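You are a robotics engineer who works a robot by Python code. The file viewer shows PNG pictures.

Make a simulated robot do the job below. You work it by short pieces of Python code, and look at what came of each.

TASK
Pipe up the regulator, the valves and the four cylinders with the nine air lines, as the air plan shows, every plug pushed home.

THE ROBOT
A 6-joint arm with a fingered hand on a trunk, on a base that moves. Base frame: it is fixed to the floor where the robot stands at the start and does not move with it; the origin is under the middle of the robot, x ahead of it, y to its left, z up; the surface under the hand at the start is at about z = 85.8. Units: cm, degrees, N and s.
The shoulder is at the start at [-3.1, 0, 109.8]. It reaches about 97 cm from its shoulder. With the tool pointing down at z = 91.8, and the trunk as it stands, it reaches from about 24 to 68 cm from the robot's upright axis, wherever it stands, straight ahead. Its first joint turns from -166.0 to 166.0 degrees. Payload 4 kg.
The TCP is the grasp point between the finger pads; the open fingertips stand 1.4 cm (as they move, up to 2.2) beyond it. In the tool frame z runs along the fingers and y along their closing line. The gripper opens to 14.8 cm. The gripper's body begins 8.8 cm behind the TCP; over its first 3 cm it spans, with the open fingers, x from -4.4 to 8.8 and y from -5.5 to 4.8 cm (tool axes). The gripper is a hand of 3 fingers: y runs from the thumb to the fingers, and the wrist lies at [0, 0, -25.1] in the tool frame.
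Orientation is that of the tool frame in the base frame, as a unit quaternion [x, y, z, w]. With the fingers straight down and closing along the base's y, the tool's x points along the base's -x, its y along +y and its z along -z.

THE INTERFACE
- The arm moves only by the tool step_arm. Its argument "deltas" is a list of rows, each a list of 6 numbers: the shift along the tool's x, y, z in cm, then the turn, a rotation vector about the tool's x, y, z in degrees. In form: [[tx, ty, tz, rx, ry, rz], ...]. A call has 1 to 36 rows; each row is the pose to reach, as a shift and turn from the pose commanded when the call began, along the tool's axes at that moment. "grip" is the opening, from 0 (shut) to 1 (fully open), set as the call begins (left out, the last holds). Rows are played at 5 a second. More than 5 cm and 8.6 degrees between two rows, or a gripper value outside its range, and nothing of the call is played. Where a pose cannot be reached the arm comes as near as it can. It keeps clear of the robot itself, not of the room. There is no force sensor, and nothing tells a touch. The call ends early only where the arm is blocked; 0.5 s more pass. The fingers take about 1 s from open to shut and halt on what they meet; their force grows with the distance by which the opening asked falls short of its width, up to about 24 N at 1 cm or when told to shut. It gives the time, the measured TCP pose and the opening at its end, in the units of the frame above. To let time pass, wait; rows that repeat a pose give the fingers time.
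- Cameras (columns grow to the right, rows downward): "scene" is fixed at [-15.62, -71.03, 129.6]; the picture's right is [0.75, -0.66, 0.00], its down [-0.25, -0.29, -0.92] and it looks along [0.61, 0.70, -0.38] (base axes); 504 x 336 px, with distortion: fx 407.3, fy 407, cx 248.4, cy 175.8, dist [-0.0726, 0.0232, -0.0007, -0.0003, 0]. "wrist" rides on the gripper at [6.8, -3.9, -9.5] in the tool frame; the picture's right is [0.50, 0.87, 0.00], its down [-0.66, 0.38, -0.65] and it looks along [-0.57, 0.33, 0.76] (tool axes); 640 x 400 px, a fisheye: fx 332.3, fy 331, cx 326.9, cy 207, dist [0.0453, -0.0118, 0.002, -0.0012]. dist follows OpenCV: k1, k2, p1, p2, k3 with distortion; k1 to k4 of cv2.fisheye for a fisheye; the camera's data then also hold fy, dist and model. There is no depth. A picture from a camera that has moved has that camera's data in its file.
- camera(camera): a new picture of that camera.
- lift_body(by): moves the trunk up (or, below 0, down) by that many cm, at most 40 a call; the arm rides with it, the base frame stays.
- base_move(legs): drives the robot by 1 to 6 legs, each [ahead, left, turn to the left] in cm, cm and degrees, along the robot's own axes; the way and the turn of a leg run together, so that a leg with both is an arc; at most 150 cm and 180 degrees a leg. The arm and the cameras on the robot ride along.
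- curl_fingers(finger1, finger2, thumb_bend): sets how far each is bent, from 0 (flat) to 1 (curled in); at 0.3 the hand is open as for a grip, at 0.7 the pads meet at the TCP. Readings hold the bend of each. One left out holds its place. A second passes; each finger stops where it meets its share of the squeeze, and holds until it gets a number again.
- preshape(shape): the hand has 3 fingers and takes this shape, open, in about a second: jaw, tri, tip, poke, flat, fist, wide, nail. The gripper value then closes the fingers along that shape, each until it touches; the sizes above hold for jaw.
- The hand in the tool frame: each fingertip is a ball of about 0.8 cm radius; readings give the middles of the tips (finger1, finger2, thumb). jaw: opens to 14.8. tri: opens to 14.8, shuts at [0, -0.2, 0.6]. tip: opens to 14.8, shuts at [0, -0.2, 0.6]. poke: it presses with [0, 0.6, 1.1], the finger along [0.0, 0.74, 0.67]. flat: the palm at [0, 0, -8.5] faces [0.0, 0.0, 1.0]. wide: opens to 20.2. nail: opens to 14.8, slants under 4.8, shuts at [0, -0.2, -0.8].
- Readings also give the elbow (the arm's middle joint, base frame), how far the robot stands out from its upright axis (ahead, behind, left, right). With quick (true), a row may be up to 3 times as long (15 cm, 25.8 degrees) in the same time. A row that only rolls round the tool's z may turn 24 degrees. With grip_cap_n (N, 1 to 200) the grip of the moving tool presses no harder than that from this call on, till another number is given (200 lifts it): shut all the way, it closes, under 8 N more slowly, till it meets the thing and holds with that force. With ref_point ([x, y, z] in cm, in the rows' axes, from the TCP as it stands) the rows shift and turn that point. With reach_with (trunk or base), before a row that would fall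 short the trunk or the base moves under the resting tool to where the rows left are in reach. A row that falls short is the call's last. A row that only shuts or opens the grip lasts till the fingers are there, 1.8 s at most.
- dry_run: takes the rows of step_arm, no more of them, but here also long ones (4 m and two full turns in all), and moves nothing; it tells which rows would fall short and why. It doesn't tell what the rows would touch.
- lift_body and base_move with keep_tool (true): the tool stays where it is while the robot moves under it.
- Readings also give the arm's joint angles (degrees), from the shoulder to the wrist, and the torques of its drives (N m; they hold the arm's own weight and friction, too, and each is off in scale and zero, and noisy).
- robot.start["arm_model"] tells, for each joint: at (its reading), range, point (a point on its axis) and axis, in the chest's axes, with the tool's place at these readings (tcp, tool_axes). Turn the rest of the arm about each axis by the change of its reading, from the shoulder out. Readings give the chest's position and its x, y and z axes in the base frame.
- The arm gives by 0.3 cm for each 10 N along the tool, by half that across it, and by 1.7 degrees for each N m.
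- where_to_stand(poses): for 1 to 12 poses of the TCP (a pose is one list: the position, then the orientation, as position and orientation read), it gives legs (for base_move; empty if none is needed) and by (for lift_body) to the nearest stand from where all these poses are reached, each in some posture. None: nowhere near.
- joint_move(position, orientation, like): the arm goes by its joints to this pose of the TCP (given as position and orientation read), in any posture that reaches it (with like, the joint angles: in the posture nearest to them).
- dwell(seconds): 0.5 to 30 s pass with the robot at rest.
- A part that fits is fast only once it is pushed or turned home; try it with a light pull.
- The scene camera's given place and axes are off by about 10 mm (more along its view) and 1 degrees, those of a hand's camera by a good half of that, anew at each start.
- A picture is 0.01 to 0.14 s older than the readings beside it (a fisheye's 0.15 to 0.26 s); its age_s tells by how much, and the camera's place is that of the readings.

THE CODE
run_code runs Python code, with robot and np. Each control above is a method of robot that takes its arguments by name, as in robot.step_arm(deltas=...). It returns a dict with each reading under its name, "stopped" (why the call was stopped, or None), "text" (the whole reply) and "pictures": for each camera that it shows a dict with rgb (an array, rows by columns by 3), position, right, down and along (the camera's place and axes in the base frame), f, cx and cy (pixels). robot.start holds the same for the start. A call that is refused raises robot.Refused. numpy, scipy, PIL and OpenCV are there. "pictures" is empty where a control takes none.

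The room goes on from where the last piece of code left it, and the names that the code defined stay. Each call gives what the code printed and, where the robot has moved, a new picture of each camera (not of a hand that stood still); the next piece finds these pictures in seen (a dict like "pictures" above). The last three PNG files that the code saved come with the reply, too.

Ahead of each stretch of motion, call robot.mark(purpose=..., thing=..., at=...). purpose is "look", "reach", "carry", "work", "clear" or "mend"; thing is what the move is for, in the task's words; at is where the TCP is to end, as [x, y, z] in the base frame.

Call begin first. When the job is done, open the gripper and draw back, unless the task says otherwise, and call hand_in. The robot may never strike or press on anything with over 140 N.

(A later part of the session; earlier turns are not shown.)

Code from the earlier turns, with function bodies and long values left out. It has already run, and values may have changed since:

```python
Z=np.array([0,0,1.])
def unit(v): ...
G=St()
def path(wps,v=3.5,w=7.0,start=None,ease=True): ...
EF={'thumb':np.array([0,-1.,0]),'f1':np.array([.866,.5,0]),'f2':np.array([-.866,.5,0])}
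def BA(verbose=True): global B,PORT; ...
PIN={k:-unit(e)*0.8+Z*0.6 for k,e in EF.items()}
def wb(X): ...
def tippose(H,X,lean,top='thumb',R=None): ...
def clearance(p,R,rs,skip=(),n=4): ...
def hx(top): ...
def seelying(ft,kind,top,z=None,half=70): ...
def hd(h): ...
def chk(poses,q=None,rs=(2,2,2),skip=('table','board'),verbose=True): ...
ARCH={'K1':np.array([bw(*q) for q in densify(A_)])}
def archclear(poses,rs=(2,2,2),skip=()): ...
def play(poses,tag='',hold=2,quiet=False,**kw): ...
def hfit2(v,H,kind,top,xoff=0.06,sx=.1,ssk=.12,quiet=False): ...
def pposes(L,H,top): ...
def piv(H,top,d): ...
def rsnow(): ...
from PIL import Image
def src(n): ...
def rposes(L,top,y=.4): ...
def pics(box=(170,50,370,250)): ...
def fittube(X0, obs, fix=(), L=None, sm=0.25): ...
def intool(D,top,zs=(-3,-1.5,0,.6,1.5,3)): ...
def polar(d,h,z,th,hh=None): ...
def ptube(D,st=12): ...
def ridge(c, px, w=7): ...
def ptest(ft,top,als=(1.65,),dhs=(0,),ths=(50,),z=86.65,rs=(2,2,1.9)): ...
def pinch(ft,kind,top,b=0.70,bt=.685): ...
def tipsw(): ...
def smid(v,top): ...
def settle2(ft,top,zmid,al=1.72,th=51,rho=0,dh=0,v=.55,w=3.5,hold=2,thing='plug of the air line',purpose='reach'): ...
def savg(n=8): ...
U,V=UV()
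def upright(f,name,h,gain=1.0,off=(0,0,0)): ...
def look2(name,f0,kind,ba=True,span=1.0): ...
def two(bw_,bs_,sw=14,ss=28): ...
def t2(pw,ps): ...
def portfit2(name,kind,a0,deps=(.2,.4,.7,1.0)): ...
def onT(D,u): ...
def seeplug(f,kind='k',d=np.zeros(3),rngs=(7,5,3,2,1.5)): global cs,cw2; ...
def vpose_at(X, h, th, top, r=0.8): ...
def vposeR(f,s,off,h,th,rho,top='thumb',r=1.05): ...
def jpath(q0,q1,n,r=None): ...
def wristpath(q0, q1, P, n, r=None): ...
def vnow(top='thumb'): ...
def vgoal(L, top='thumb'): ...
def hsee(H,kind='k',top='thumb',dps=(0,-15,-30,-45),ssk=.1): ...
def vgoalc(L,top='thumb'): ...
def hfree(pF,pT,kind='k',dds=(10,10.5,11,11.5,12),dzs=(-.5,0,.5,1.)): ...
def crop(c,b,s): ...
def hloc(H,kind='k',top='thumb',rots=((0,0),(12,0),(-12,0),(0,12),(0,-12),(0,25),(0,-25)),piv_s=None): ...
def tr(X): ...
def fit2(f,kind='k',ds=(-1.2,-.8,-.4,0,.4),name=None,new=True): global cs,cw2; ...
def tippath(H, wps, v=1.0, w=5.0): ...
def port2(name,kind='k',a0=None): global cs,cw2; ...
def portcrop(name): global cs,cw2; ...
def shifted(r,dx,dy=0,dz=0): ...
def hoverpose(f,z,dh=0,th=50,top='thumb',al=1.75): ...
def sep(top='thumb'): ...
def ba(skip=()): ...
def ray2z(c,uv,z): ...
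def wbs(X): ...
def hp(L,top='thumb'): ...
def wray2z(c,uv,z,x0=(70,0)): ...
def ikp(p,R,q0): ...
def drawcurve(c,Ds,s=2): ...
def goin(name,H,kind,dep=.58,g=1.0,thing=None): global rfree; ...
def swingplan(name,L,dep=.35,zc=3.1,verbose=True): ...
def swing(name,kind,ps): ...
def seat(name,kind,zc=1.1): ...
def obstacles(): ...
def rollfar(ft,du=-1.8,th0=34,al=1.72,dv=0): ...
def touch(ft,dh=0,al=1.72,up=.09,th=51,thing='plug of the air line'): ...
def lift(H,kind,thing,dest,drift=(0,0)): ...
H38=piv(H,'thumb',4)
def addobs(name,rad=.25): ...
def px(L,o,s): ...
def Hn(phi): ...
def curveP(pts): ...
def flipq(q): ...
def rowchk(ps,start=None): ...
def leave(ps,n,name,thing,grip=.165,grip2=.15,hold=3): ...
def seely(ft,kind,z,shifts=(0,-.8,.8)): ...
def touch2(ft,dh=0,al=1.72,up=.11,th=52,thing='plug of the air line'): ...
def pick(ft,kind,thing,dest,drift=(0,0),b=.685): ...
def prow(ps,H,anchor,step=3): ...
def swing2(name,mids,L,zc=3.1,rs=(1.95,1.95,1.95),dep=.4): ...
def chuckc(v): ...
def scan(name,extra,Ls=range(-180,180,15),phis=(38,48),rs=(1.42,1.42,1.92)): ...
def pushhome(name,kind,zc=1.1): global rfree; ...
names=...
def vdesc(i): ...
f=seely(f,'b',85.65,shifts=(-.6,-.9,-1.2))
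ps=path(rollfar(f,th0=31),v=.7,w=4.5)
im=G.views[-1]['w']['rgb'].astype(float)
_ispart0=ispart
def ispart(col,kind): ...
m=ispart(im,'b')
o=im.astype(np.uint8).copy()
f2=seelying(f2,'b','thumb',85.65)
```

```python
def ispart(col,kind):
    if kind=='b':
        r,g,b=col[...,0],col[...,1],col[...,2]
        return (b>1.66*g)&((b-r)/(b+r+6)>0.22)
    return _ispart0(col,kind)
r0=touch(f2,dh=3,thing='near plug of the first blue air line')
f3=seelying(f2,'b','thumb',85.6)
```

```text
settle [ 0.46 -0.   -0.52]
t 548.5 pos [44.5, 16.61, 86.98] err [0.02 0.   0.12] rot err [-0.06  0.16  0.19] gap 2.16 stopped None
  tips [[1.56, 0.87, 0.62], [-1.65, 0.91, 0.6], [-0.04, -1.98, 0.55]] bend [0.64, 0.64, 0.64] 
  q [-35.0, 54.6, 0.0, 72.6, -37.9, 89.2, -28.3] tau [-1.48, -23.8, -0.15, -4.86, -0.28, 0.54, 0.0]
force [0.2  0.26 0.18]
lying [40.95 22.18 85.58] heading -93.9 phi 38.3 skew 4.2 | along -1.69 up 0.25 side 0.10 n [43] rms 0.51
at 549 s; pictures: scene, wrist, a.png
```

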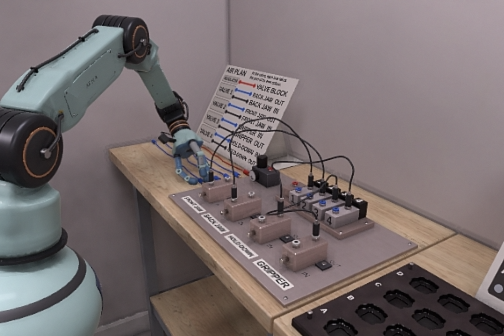

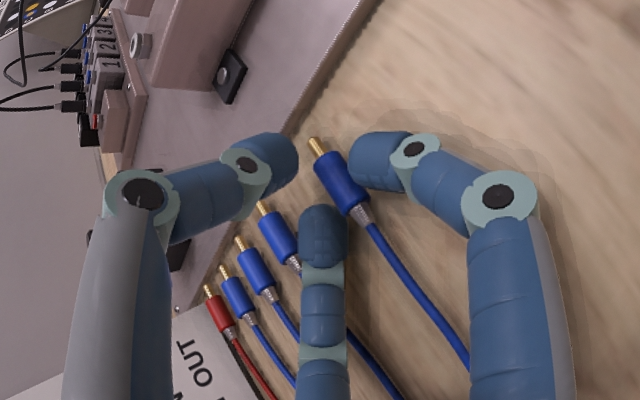

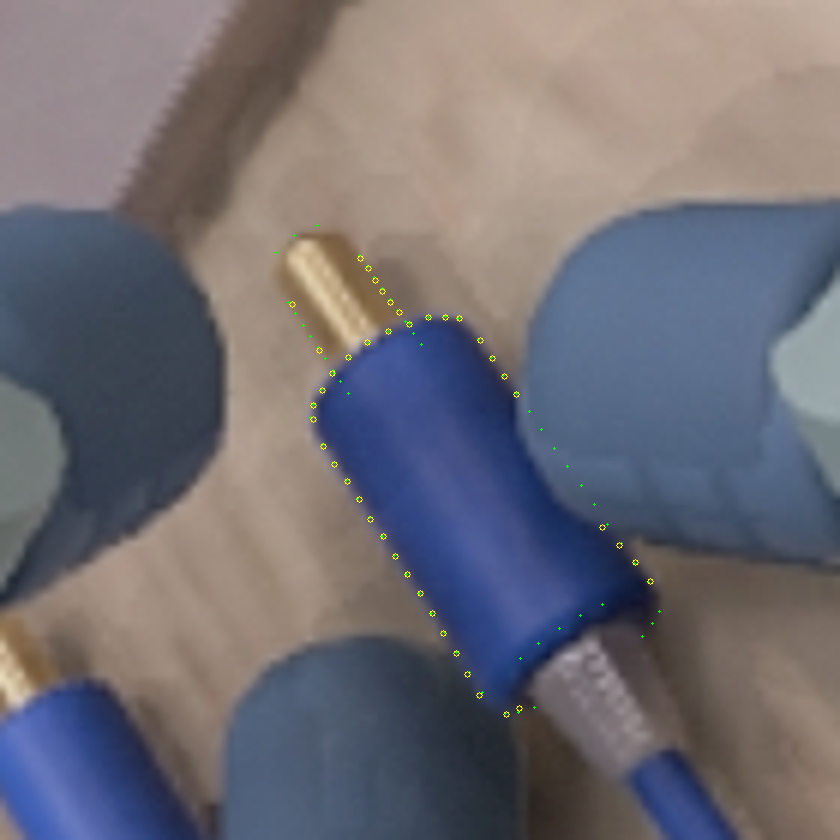

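```python
H=pick(f3,'b','first blue air line','BJout',drift=(-.3,0))
```

```text
t 549.4 pos [44.49, 16.58, 86.93] err [ 0.01 -0.03  0.07] rot err [-0.06  0.16  0.19] gap 1.33 stopped None
  tips [[1.14, 0.63, 0.8], [-1.28, 0.67, 0.81], [-0.04, -1.98, 0.55]] bend [0.66, 0.66, 0.64] 
  q [-35.0, 54.7, 0.0, 72.6, -37.9, 89.1, -28.3] tau [-1.93, -24.58, -0.23, -5.45, -0.44, 0.64, 0.08]
r [1.3  1.44 1.98]
in hand F [ 0.06 -0.06  2.26] a [ 0.05 -0.58  0.81] phi 35.7 skew 2.7 | along -1.60 up 0.28 side 0.06 n [38] rms 0.37
sep 2.42
t 550.7 pos [44.22, 16.78, 89.57] err [0.03 0.12 0.11] rot err [-0.06  0.16  0.19] gap 1.33 stopped None
  tips [[1.14, 0.63, 0.8], [-1.28, 0.67, 0.81], [-0.04, -1.98, 0.55]] bend [0.66, 0.66, 0.64] 
  q [-35.5, 51.7, 0.0, 73.7, -37.6, 90.8, -29.1] tau [-1.4, -24.05, -0.21, -5.42, -0.5, 0.72, 0.0]
sep 2.42
in hand F [ 0.04 -0.07  2.21] a [ 0.03 -0.61  0.79] phi 37.8 skew 1.6 | along -1.56 up 0.29 side 0.07 n [36] rms 0.38
in hand F [ 0.04 -0.07  2.23] a [ 0.03 -0.62  0.79] phi 38.1 skew 2.0 | along -1.57 up 0.31 side 0.05 n [36] rms 0.38
in hand F [ 0.01 -0.07  2.27] a [ 0.03 -0.61  0.79] phi 37.7 skew 1.8 | along -1.60 up 0.33 side 0.03 n [42] rms 0.74
BEST phi 37.8 skew 1.6 | along -1.56 up 0.29 side 0.07 n [36] rms 0.38 world F [40.82 22.08 88.22] [-0.02 -1.   -0.02] r [1.3  1.44 1.98]
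at 551 s; pictures: scene, wrist, a.png
```

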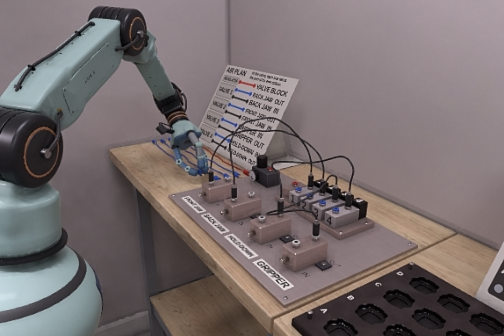

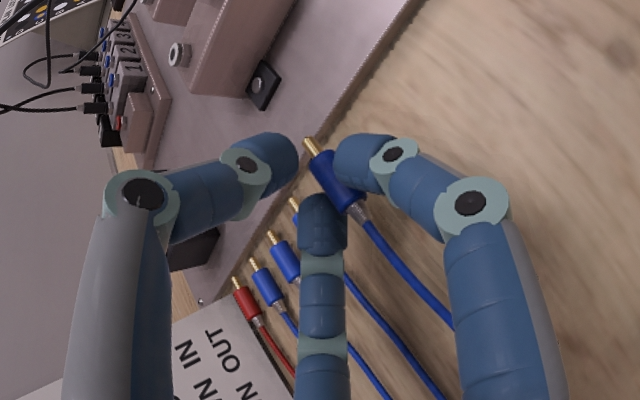

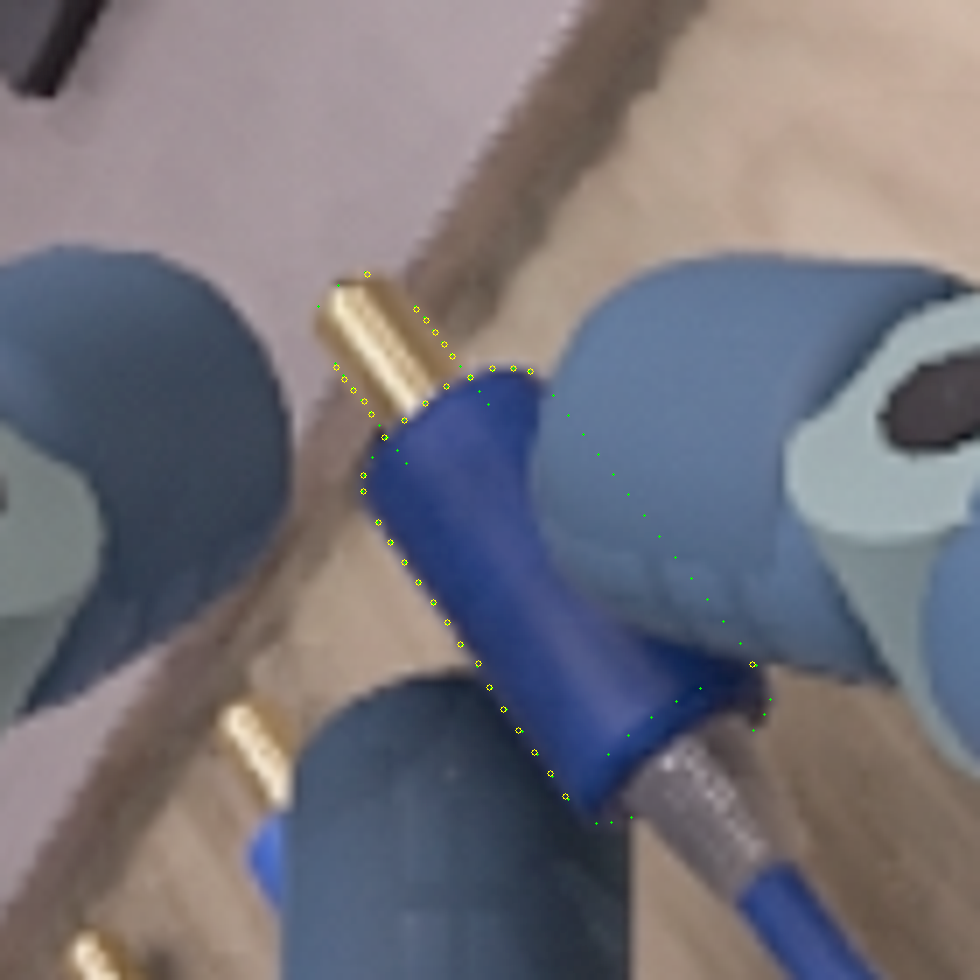

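```python
L=-108
ph=tippose(piv(H,'thumb',7),PORT['BJout']+Z*1.6,hd(L))
W=hp([(39.3,21.5,94.5,268,40),(35.0,15,100.5,268,20),(34.0,7,103,266,0),(35.8,-1.5,103.3,258,-20),(41.2,-2.6,100.8,252,-35)])+[(ph[0]+Z*1.5,ph[1]),ph]
ps=path(W,v=2.2,w=5.5); chk(ps); rowchk(ps); print(archclear(ps,rsnow()))
for j,(p,R) in enumerate(ps):
    Tp=np.array([p+R.apply(H['F']+H['a']*s) for s in (1.2,0,-2.3)])
    dm=min((round(float(np.linalg.norm(Tp[:,None]-ARCH[k][None],axis=2).min()),1),k) for k in ARCH)
    print(j,np.round(wb(Tp[0]),1),dm,archclear([(p,R)],rsnow())[0][:3],clearance(p,R,rsnow(),n=1)[0])
```

```text
rows 23 end q [  35.   22.    0.  120.   64.   58. -145.] min margin [129.  69.  99.  25. 100.  26.  27.] min q6 51 max step 11 err 0.02 clear ((1.96, 'f1.2', 'P_BJin'), 22)
max row 2.2 cm 5.5 deg
[(-1.1, 'th.0', 'K3', 20), (-0.4, 'f2.1', 'K4', 22), (0.4, 'f1.1', 'K1', 22), (3.7, 'f2.1', 'K2', 9)]
0 [40.5 20.5 89.2] (11.1, 'K2') (10.0, 'th.1', 'K2') (3.82, 'f2.2', 'table')
1 [40.1 19.9 91. ] (9.8, 'K2') (9.1, 'th.2', 'K2') (5.86, 'f2.2', 'table')
2 [39.5 19.1 92.8] (8.5, 'K2') (8.3, 'th.2', 'K2') (7.44, 'f2.2', 'board')
3 [38.7 18.1 94.3] (7.3, 'K2') (6.9, 'th.1', 'K2') (7.31, 'th.2', 'P_FJin')
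4 [37.8 17.  95.6] (6.4, 'K2') (5.6, 'th.1', 'K2') (6.75, 'th.2', 'P_FJin')
5 [36.7 15.7 96.7] (5.7, 'K2') (4.8, 'th.1', 'K2') (6.5, 'th.2', 'P_FJin')
6 [35.7 14.4 97.7] (4.9, 'K2') (4.4, 'th.2', 'K2') (6.65, 'th.2', 'P_FJin')
7 [34.9 12.8 98.6] (4.4, 'K2') (4.2, 'th.2', 'K2') (6.78, 'f2.2', 'P_FJin')
8 [34.4 11.1 99.2] (4.3, 'K2') (4.0, 'f2.2', 'K2') (6.97, 'f2.2', 'P_FJin')
9 [33.9  9.3 99.8] (4.9, 'K2') (3.7, 'f2.1', 'K2') (7.56, 'f2.2', 'P_FJin')
10 [ 33.7   7.5 100.3] (5.9, 'K2') (4.0, 'f2.1', 'K2') (8.29, 'f2.2', 'P_FJin')
11 [ 33.8   5.6 100.4] (6.0, 'K1') (4.3, 'f2.1', 'K1') (9.1, 'f2.2', 'P_FJin')
12 [ 34.2   3.7 100.4] (4.9, 'K1') (2.8, 'f2.1', 'K1') (8.98, 'th.2', 'P_BJin')
13 [ 34.6   1.8 100.4] (4.2, 'K1') (2.2, 'f2.1', 'K1') (8.45, 'th.2', 'P_BJin')
14 [ 35.   -0.1 100.3] (4.1, 'K1') (3.0, 'f2.1', 'K1') (8.26, 'th.2', 'P_BJin')
15 [ 35.5  -1.7 100.3] (4.7, 'K1') (4.1, 'f2.2', 'K1') (8.4, 'th.2', 'P_BJin')
16 [ 36.2  -2.5 100.2] (4.6, 'K1') (4.6, 'f2.2', 'K1') (8.26, 'th.2', 'P_BJin')
17 [38.3 -2.7 99.4] (4.0, 'K1') (3.8, 'th.1', 'K3') (7.43, 'th.2', 'P_BJin')
18 [40.3 -2.6 98.5] (4.0, 'K1') (1.7, 'th.1', 'K3') (6.59, 'th.2', 'P_BJin')
19 [41.7 -2.  97.1] (4.3, 'K1') (0.0, 'th.1', 'K3') (5.48, 'th.2', 'P_BJin')
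20 [42.4 -0.7 95.4] (4.4, 'K1') (-1.1, 'th.0', 'K3') (4.0, 'th.2', 'P_BJin')
21 [42.7 -0.  93.4] (4.5, 'K1') (-1.1, 'th.0', 'K3') (2.83, 'f1.2', 'P_BJin')
22 [42.7 -0.  92.5] (4.5, 'K1') (-0.9, 'th.0', 'K3') (2.07, 'f1.2', 'P_BJin')
at 551 s; pictures: none, as the robot has not moved
```

```python
robot.mark(purpose='carry',thing='first blue air line',at=ps[-1][0].tolist())
play(ps,tag='hover',hold=3); print('sep',sep())
H=hsee(H,'b','thumb',dps=(0,8,16,-8)); pics((130,50,370,250))
```

```text
t 556.0 pos [41.36, -8.64, 95.11] err [ 0.04 -0.08 -0.15] rot err [-0.06  0.05 -0.23] gap 1.18 stopped None
  tips [[0.88, 0.6, 0.67], [-1.06, 0.73, 0.73], [-0.04, -1.98, 0.55]] bend [0.68, 0.67, 0.64] 
  q [34.6, 21.8, 0.0, 119.8, 64.1, 57.8, -145.1] tau [1.35, -16.71, -0.19, -4.16, 0.29, 0.47, 0.09]
sep 1.95
in hand F [ 0.03 -0.1   2.08] a [ 0.03 -0.61  0.79] phi 37.7 skew 1.6 | along -1.56 up 0.24 side 0.08 n [0] rms 0.00
in hand F [ 0.02 -0.28  1.96] a [ 0.02 -0.72  0.7 ] phi 45.7 skew 1.1 | along -1.56 up 0.24 side 0.08 n [0] rms 0.00
in hand F [ 0.   -0.45  1.82] a [ 0.01 -0.81  0.59] phi 53.6 skew 0.5 | along -1.56 up 0.24 side 0.08 n [0] rms 0.00
in hand F [0.05 0.1  2.17] a [ 0.04 -0.5   0.87] phi 29.7 skew 2.2 | along -1.56 up 0.24 side 0.08 n [0] rms 0.00
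BEST phi 37.7 skew 1.6 | along -1.56 up 0.24 side 0.08 n [0] rms 0.00 world F [42.69 -0.32 93.62] [ 0.04  0.12 -0.99] r [1.07 1.29 1.98]
at 556 s; pictures: scene, wrist, a.png, w.png, s.png
```

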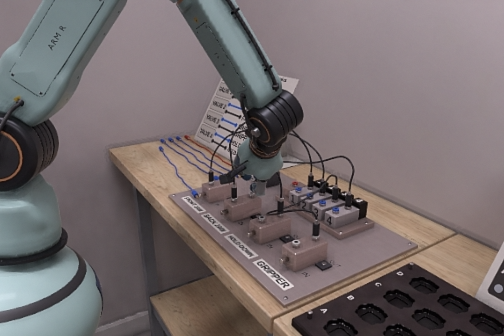

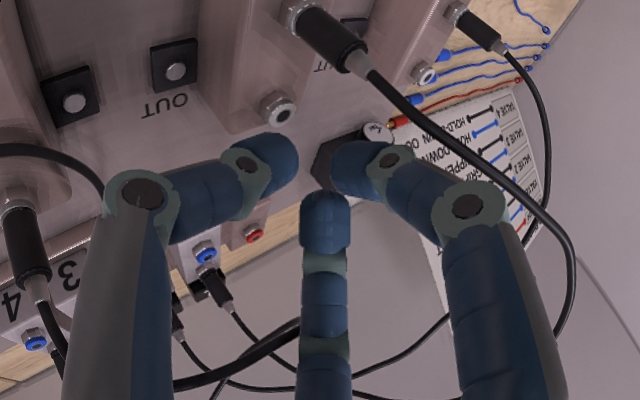

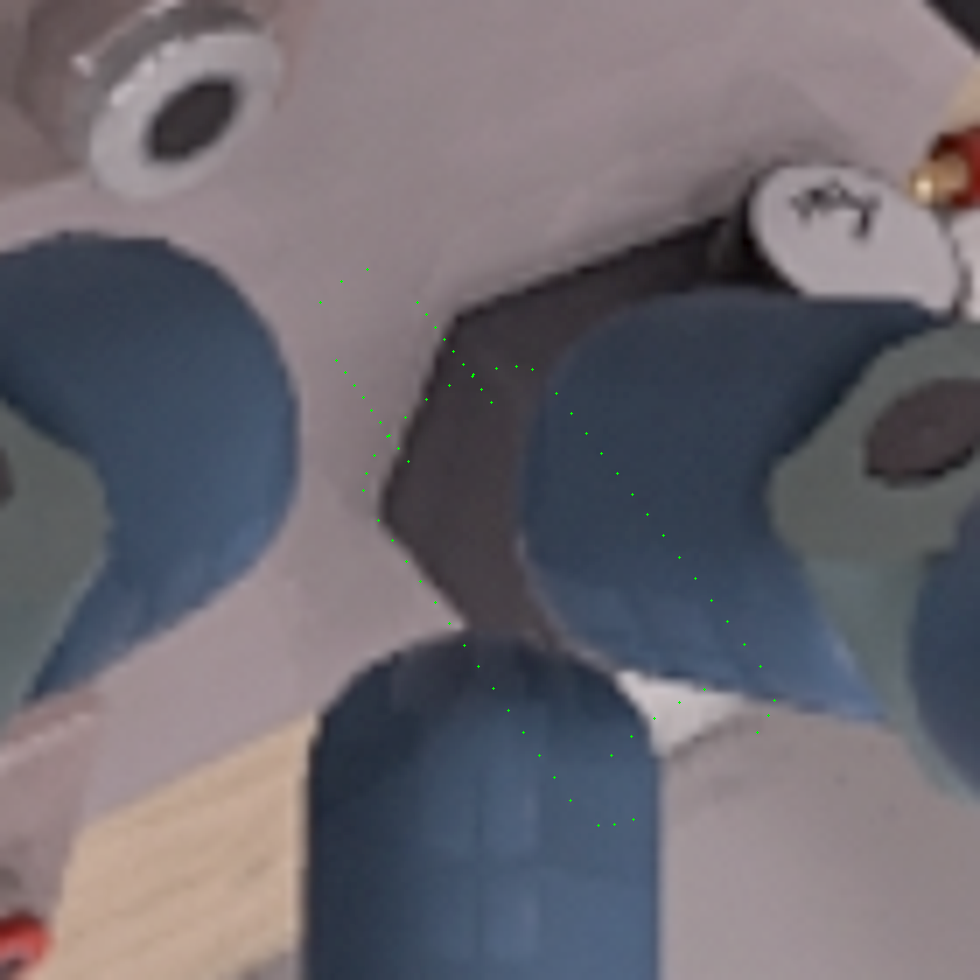

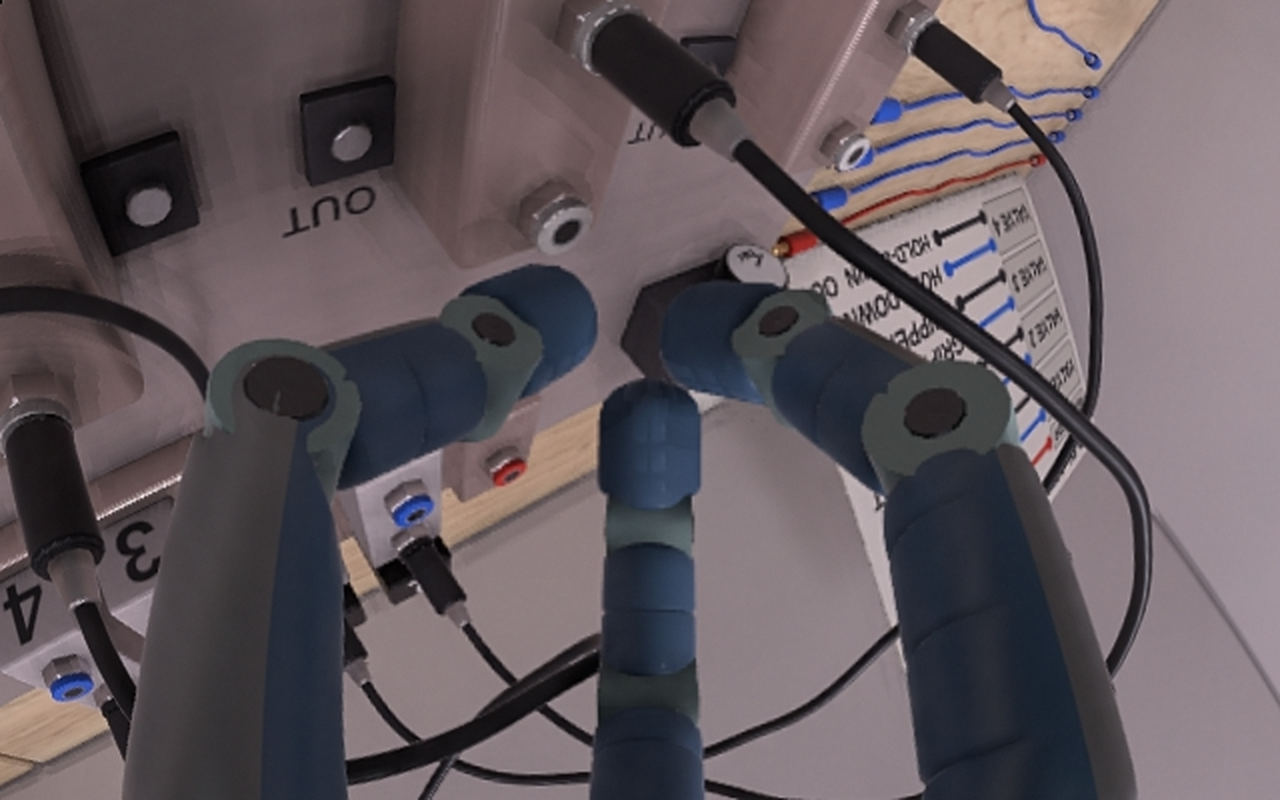

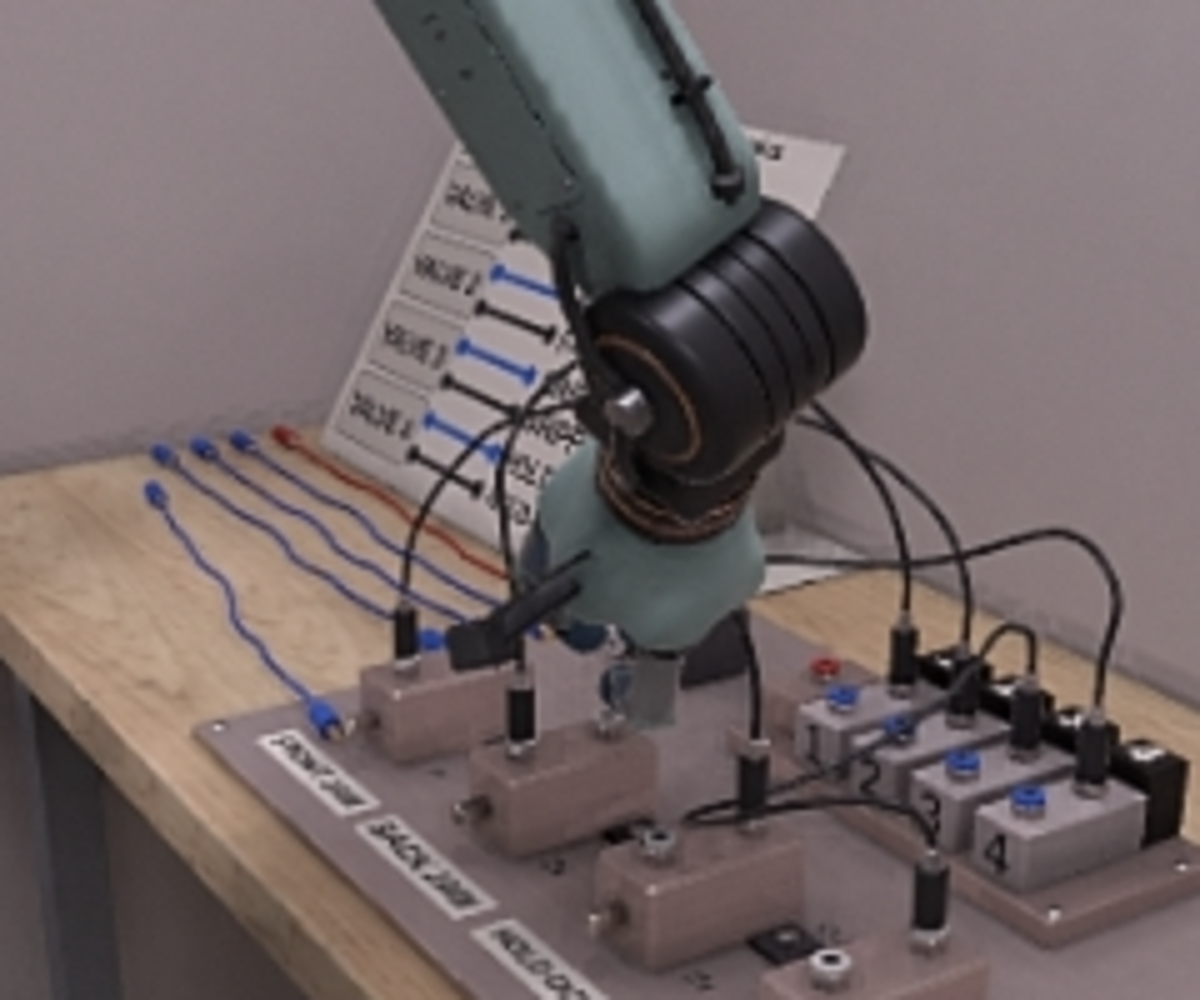

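```python
for i,v in enumerate(G.views):
    if v.get('tag') in('pinch','lift','carry','hover','mouth','servo','ring') and i>40:
        t=v['tips']; s=np.linalg.norm(t[0]-t[1])
        if s<3.1: print(vdesc(i),'sep %.2f'%s,'r',np.round(np.hypot(*t[:,:2].T),2),'z',t[:,2])
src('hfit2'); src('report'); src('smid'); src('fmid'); print(PIN,EF)
```

```text
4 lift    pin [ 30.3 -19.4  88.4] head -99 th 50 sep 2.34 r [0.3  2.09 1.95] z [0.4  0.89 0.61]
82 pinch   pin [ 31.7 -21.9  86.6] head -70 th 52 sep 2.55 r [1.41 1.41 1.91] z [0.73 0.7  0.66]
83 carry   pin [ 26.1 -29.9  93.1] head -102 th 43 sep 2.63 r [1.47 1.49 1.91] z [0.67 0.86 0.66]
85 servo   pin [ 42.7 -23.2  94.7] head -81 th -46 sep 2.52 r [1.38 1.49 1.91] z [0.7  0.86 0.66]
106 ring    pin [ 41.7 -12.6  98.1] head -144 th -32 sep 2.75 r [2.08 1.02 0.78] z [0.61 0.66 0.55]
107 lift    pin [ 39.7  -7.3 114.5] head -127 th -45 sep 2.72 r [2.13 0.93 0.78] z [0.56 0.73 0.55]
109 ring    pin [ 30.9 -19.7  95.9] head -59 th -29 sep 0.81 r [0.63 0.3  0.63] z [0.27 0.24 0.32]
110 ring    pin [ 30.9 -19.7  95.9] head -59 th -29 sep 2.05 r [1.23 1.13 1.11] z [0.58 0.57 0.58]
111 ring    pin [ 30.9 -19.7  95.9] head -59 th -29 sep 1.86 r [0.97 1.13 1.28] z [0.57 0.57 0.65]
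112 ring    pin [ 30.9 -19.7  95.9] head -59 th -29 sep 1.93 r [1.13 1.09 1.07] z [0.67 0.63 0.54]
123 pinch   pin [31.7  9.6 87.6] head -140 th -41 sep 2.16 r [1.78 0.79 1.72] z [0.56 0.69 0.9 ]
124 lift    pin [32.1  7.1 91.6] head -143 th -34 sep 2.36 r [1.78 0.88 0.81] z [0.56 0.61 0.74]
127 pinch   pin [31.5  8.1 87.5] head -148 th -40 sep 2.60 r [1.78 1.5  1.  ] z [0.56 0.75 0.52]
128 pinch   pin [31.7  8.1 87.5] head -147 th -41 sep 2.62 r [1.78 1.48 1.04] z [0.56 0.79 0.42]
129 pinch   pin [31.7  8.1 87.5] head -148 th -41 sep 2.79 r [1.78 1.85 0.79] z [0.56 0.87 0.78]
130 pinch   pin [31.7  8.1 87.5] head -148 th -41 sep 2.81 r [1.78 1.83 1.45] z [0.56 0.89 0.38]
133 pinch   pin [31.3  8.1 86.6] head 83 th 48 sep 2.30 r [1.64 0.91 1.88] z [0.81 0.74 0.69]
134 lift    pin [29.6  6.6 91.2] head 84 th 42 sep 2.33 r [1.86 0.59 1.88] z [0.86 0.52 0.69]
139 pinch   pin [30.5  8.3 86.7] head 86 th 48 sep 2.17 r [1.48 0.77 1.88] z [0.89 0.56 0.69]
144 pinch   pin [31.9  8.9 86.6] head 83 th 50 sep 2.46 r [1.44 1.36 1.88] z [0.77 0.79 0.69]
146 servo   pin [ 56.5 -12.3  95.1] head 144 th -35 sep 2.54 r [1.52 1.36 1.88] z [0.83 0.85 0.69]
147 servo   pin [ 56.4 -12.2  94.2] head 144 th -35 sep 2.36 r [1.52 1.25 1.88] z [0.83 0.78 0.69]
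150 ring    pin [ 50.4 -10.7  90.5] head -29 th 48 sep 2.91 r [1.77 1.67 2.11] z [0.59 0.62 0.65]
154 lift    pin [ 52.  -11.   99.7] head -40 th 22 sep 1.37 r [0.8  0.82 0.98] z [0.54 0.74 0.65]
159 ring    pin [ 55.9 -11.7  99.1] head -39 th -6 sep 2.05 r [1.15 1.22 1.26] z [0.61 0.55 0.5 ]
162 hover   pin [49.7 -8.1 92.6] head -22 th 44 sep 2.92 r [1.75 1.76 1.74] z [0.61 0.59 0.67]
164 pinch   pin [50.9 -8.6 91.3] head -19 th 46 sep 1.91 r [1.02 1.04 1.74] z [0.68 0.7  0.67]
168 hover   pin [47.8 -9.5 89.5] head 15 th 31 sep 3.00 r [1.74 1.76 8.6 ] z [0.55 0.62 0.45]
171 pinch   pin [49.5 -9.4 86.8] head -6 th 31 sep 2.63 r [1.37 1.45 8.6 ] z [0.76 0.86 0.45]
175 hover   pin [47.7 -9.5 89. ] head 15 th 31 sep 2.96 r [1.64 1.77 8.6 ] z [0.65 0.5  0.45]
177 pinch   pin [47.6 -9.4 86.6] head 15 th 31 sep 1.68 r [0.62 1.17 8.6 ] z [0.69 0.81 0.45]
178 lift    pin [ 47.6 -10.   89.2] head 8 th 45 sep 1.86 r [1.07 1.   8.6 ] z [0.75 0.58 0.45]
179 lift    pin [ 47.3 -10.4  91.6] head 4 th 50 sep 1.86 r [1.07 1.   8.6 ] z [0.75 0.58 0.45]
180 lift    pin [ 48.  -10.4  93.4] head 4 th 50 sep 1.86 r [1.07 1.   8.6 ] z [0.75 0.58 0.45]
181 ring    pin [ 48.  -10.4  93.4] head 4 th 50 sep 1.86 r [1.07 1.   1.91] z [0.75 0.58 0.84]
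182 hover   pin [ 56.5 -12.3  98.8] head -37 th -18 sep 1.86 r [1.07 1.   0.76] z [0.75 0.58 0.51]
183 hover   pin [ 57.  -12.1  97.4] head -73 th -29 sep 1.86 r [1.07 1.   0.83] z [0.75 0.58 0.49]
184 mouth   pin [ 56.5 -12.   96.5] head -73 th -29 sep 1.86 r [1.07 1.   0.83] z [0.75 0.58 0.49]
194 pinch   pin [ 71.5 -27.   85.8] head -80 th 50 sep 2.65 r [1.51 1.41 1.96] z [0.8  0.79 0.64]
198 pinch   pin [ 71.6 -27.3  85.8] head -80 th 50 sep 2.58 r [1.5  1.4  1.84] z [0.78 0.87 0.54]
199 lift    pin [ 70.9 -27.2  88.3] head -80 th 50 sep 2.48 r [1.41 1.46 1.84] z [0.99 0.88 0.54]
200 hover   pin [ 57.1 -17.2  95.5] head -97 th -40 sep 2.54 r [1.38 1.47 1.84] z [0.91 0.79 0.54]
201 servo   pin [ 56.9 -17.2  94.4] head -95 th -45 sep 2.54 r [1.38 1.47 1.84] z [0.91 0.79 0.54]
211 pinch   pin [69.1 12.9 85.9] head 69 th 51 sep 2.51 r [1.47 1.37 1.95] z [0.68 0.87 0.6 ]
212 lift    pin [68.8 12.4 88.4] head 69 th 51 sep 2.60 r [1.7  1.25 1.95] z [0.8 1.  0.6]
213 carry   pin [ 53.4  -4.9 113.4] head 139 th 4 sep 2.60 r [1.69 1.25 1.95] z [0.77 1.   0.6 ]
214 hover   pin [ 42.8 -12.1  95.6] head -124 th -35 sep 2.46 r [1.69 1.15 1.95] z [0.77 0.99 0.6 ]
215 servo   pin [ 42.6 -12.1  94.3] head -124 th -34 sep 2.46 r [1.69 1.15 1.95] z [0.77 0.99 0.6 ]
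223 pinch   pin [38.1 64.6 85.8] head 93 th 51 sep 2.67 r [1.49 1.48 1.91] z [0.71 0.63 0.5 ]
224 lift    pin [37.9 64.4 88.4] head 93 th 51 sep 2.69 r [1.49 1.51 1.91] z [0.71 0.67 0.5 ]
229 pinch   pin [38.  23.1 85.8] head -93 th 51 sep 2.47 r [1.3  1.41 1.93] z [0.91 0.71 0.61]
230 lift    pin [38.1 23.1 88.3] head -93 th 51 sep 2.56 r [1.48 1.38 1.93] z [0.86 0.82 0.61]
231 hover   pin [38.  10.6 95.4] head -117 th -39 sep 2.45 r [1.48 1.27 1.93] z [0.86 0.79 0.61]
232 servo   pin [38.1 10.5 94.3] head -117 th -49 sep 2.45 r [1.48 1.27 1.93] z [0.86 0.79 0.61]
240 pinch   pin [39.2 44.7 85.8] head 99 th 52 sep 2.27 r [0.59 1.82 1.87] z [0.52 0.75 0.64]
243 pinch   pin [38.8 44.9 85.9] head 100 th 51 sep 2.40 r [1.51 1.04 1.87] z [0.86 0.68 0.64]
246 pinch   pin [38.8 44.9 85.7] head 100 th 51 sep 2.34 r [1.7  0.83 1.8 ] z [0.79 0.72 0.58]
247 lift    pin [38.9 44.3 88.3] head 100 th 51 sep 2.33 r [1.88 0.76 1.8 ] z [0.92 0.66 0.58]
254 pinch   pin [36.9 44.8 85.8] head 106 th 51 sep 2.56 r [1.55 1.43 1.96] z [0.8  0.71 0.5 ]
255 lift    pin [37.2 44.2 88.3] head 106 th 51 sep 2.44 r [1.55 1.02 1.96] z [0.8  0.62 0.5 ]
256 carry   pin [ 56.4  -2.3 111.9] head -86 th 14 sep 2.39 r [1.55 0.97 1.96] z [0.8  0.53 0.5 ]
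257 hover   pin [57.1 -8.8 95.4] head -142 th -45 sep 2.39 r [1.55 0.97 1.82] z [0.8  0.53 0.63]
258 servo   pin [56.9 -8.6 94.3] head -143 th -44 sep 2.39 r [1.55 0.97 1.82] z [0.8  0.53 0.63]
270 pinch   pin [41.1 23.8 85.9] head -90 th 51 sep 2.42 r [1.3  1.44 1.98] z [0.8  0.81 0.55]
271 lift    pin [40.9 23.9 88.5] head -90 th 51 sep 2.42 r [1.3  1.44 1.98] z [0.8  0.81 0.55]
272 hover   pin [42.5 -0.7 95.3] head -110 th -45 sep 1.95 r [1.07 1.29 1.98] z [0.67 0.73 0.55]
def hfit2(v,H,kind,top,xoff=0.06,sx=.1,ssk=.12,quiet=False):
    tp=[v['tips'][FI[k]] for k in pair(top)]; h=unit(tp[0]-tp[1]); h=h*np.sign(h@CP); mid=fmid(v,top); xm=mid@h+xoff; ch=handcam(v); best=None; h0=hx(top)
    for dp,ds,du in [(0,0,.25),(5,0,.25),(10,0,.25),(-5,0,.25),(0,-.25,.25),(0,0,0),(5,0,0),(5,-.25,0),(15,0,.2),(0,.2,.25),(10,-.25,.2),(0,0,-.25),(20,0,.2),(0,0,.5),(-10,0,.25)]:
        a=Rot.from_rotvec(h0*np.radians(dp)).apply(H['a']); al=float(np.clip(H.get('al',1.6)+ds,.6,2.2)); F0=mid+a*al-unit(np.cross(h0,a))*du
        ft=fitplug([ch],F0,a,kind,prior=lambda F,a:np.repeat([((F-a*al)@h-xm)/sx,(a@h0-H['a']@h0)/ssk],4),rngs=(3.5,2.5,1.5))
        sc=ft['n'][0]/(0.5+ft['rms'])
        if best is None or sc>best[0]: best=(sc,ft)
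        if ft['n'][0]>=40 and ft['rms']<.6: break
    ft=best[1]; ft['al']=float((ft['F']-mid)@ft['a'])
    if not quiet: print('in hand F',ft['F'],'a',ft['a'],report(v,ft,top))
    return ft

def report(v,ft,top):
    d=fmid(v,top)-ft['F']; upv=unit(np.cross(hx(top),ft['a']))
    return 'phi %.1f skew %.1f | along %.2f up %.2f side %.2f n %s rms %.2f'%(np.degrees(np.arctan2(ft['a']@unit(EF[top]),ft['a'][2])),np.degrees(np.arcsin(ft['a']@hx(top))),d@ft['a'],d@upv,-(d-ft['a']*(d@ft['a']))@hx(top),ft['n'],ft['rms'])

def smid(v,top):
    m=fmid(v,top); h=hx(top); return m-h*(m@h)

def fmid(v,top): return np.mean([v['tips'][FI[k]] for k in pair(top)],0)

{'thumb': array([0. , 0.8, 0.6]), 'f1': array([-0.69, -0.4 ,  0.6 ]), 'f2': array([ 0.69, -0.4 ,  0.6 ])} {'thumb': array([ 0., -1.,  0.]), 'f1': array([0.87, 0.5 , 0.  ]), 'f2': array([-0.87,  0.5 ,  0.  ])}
at 556 s; pictures: none, as the robot has not moved
```

```python
import io,contextlib
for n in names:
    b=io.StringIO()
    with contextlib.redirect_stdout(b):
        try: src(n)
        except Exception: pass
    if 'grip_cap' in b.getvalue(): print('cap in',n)
print(G.r['text'][:1500])
ims=[]
for seq,kind in [((198,199,200,201),'k'),((211,212,213,214,215),'k'),((223,224),'k'),((229,230,231,232),'k'),((254,255,256,257,258),'k'),((270,271),'b')]:
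    Hq=H38
    for i in seq:
        v=G.views[i]; best=None
        for phi in (36,42,48):
            a=np.array([0,-np.sin(np.radians(phi)),np.cos(np.radians(phi))])
            h=hfit2(v,dict(H38,a=a),kind,'thumb',ssk=.1,quiet=True); sc=h['n'][0]/(.5+h['rms'])
            if best is None or sc>best[0]: best=(sc,h)
        h=best[1]; upv=unit(np.cross(hx('thumb'),h['a'])); d=np.array([0,.7,.8])-h['F']
        print(i,v['tag'],'t',v.get('t'),'F',np.round(h['F'],2),'phi %.1f skew %.1f'%(np.degrees(np.arctan2(-h['a'][1],h['a'][2])),np.degrees(np.arcsin(h['a'][0]))),'along %.2f up %.2f'%(d@h['a'],d@upv),h['n'],round(h['rms'],2))
    print()
```

```text
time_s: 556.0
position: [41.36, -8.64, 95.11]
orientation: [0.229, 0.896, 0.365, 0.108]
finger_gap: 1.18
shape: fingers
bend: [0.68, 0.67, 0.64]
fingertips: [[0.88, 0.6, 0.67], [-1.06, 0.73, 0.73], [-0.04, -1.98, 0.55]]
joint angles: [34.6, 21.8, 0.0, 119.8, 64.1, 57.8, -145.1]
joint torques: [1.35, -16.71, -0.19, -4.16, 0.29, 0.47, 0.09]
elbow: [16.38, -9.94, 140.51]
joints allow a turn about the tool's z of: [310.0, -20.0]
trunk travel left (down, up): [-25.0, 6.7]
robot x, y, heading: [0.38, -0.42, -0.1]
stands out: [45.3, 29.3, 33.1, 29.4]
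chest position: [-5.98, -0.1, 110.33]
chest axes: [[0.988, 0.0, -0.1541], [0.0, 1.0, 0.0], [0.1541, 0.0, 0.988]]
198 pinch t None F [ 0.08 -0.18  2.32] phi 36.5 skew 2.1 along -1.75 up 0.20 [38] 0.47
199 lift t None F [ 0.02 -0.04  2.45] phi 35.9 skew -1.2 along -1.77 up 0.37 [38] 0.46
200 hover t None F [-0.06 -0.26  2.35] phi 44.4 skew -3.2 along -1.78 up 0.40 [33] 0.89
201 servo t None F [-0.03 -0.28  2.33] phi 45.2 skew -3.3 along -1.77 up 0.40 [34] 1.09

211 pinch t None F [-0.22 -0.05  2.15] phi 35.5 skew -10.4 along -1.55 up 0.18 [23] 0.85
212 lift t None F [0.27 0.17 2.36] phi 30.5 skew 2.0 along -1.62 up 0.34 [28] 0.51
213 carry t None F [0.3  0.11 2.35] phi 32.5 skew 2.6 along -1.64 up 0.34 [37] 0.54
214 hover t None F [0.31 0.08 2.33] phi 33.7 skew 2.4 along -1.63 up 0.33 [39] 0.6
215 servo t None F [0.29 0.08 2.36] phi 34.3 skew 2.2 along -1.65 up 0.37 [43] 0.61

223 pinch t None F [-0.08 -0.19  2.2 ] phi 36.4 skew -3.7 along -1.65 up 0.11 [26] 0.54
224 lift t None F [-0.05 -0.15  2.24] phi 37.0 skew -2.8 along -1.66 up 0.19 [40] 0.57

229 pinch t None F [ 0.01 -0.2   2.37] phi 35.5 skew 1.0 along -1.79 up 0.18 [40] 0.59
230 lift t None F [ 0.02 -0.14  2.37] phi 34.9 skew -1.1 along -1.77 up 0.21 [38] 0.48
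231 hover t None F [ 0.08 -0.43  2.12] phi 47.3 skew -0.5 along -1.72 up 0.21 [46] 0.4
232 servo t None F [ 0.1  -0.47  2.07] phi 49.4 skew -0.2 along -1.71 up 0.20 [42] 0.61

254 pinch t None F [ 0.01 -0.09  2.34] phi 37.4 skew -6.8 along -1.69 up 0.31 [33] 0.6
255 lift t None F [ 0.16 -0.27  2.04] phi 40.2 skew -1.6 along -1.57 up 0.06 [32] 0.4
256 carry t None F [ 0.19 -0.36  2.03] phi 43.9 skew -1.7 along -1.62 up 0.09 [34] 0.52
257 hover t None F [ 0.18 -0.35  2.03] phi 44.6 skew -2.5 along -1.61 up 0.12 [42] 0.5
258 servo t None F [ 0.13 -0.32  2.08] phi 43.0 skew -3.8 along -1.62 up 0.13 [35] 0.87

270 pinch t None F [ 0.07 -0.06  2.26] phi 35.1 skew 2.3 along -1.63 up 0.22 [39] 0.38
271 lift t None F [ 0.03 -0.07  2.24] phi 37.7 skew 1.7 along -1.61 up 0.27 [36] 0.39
at 556 s; pictures: none, as the robot has not moved
```

```python
cs=savg(10)
Image.fromarray(crop(cs,(150,130,230,215),12)).save('s.png')
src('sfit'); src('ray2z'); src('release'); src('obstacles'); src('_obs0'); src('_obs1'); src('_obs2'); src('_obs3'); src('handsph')
```

```text
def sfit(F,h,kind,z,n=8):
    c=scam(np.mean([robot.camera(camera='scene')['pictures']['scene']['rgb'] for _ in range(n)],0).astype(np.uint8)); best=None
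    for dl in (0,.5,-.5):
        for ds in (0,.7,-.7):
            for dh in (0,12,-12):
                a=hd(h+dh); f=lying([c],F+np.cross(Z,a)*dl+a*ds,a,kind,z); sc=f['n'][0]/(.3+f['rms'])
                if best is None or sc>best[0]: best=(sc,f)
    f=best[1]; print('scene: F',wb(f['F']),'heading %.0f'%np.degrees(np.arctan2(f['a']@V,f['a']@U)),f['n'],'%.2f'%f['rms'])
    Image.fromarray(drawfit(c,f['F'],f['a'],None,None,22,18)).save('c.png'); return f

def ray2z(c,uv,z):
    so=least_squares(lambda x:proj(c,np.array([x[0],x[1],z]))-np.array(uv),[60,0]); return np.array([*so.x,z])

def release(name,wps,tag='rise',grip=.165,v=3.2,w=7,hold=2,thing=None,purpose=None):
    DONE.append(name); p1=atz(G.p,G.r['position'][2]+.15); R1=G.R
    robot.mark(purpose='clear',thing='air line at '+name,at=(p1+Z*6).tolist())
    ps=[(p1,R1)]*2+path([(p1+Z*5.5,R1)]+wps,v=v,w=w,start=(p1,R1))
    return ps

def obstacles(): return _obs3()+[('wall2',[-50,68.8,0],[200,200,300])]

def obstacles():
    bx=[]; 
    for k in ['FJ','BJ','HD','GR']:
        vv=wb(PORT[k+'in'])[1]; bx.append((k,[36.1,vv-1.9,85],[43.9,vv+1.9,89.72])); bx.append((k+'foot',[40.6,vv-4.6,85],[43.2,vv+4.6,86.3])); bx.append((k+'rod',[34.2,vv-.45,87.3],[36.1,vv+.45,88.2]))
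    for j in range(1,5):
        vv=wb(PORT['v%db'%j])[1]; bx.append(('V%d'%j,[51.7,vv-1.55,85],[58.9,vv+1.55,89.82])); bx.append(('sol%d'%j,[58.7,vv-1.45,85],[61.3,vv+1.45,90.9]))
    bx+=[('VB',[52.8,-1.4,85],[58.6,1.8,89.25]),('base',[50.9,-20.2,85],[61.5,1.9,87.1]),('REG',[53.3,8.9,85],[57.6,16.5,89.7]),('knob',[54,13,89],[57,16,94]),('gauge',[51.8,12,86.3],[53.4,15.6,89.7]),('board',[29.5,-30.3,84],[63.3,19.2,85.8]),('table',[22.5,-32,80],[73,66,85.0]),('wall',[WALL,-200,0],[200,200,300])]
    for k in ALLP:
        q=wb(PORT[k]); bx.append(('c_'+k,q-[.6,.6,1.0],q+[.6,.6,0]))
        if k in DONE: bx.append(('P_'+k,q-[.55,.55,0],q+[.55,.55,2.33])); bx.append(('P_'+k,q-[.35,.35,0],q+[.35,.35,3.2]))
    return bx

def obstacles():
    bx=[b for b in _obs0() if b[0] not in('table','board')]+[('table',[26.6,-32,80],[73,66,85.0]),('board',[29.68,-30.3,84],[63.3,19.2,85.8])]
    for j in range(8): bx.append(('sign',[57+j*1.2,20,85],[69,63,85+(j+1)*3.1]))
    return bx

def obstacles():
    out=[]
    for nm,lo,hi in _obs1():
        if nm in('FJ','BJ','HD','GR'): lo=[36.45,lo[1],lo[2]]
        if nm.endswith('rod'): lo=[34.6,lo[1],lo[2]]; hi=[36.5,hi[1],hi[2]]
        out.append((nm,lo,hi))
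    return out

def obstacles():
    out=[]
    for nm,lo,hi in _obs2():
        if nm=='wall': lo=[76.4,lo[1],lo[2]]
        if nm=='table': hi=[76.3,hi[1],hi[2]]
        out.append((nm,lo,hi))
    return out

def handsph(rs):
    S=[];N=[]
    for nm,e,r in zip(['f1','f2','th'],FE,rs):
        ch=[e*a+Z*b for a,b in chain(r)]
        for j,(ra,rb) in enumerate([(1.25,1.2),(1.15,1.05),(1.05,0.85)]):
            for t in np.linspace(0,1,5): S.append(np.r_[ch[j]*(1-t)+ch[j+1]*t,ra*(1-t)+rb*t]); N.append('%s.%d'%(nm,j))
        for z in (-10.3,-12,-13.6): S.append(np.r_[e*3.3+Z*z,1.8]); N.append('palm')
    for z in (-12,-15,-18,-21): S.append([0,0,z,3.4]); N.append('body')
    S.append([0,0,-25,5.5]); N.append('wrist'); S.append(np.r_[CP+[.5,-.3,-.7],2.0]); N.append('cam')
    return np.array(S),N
at 556 s; pictures: s.png
```

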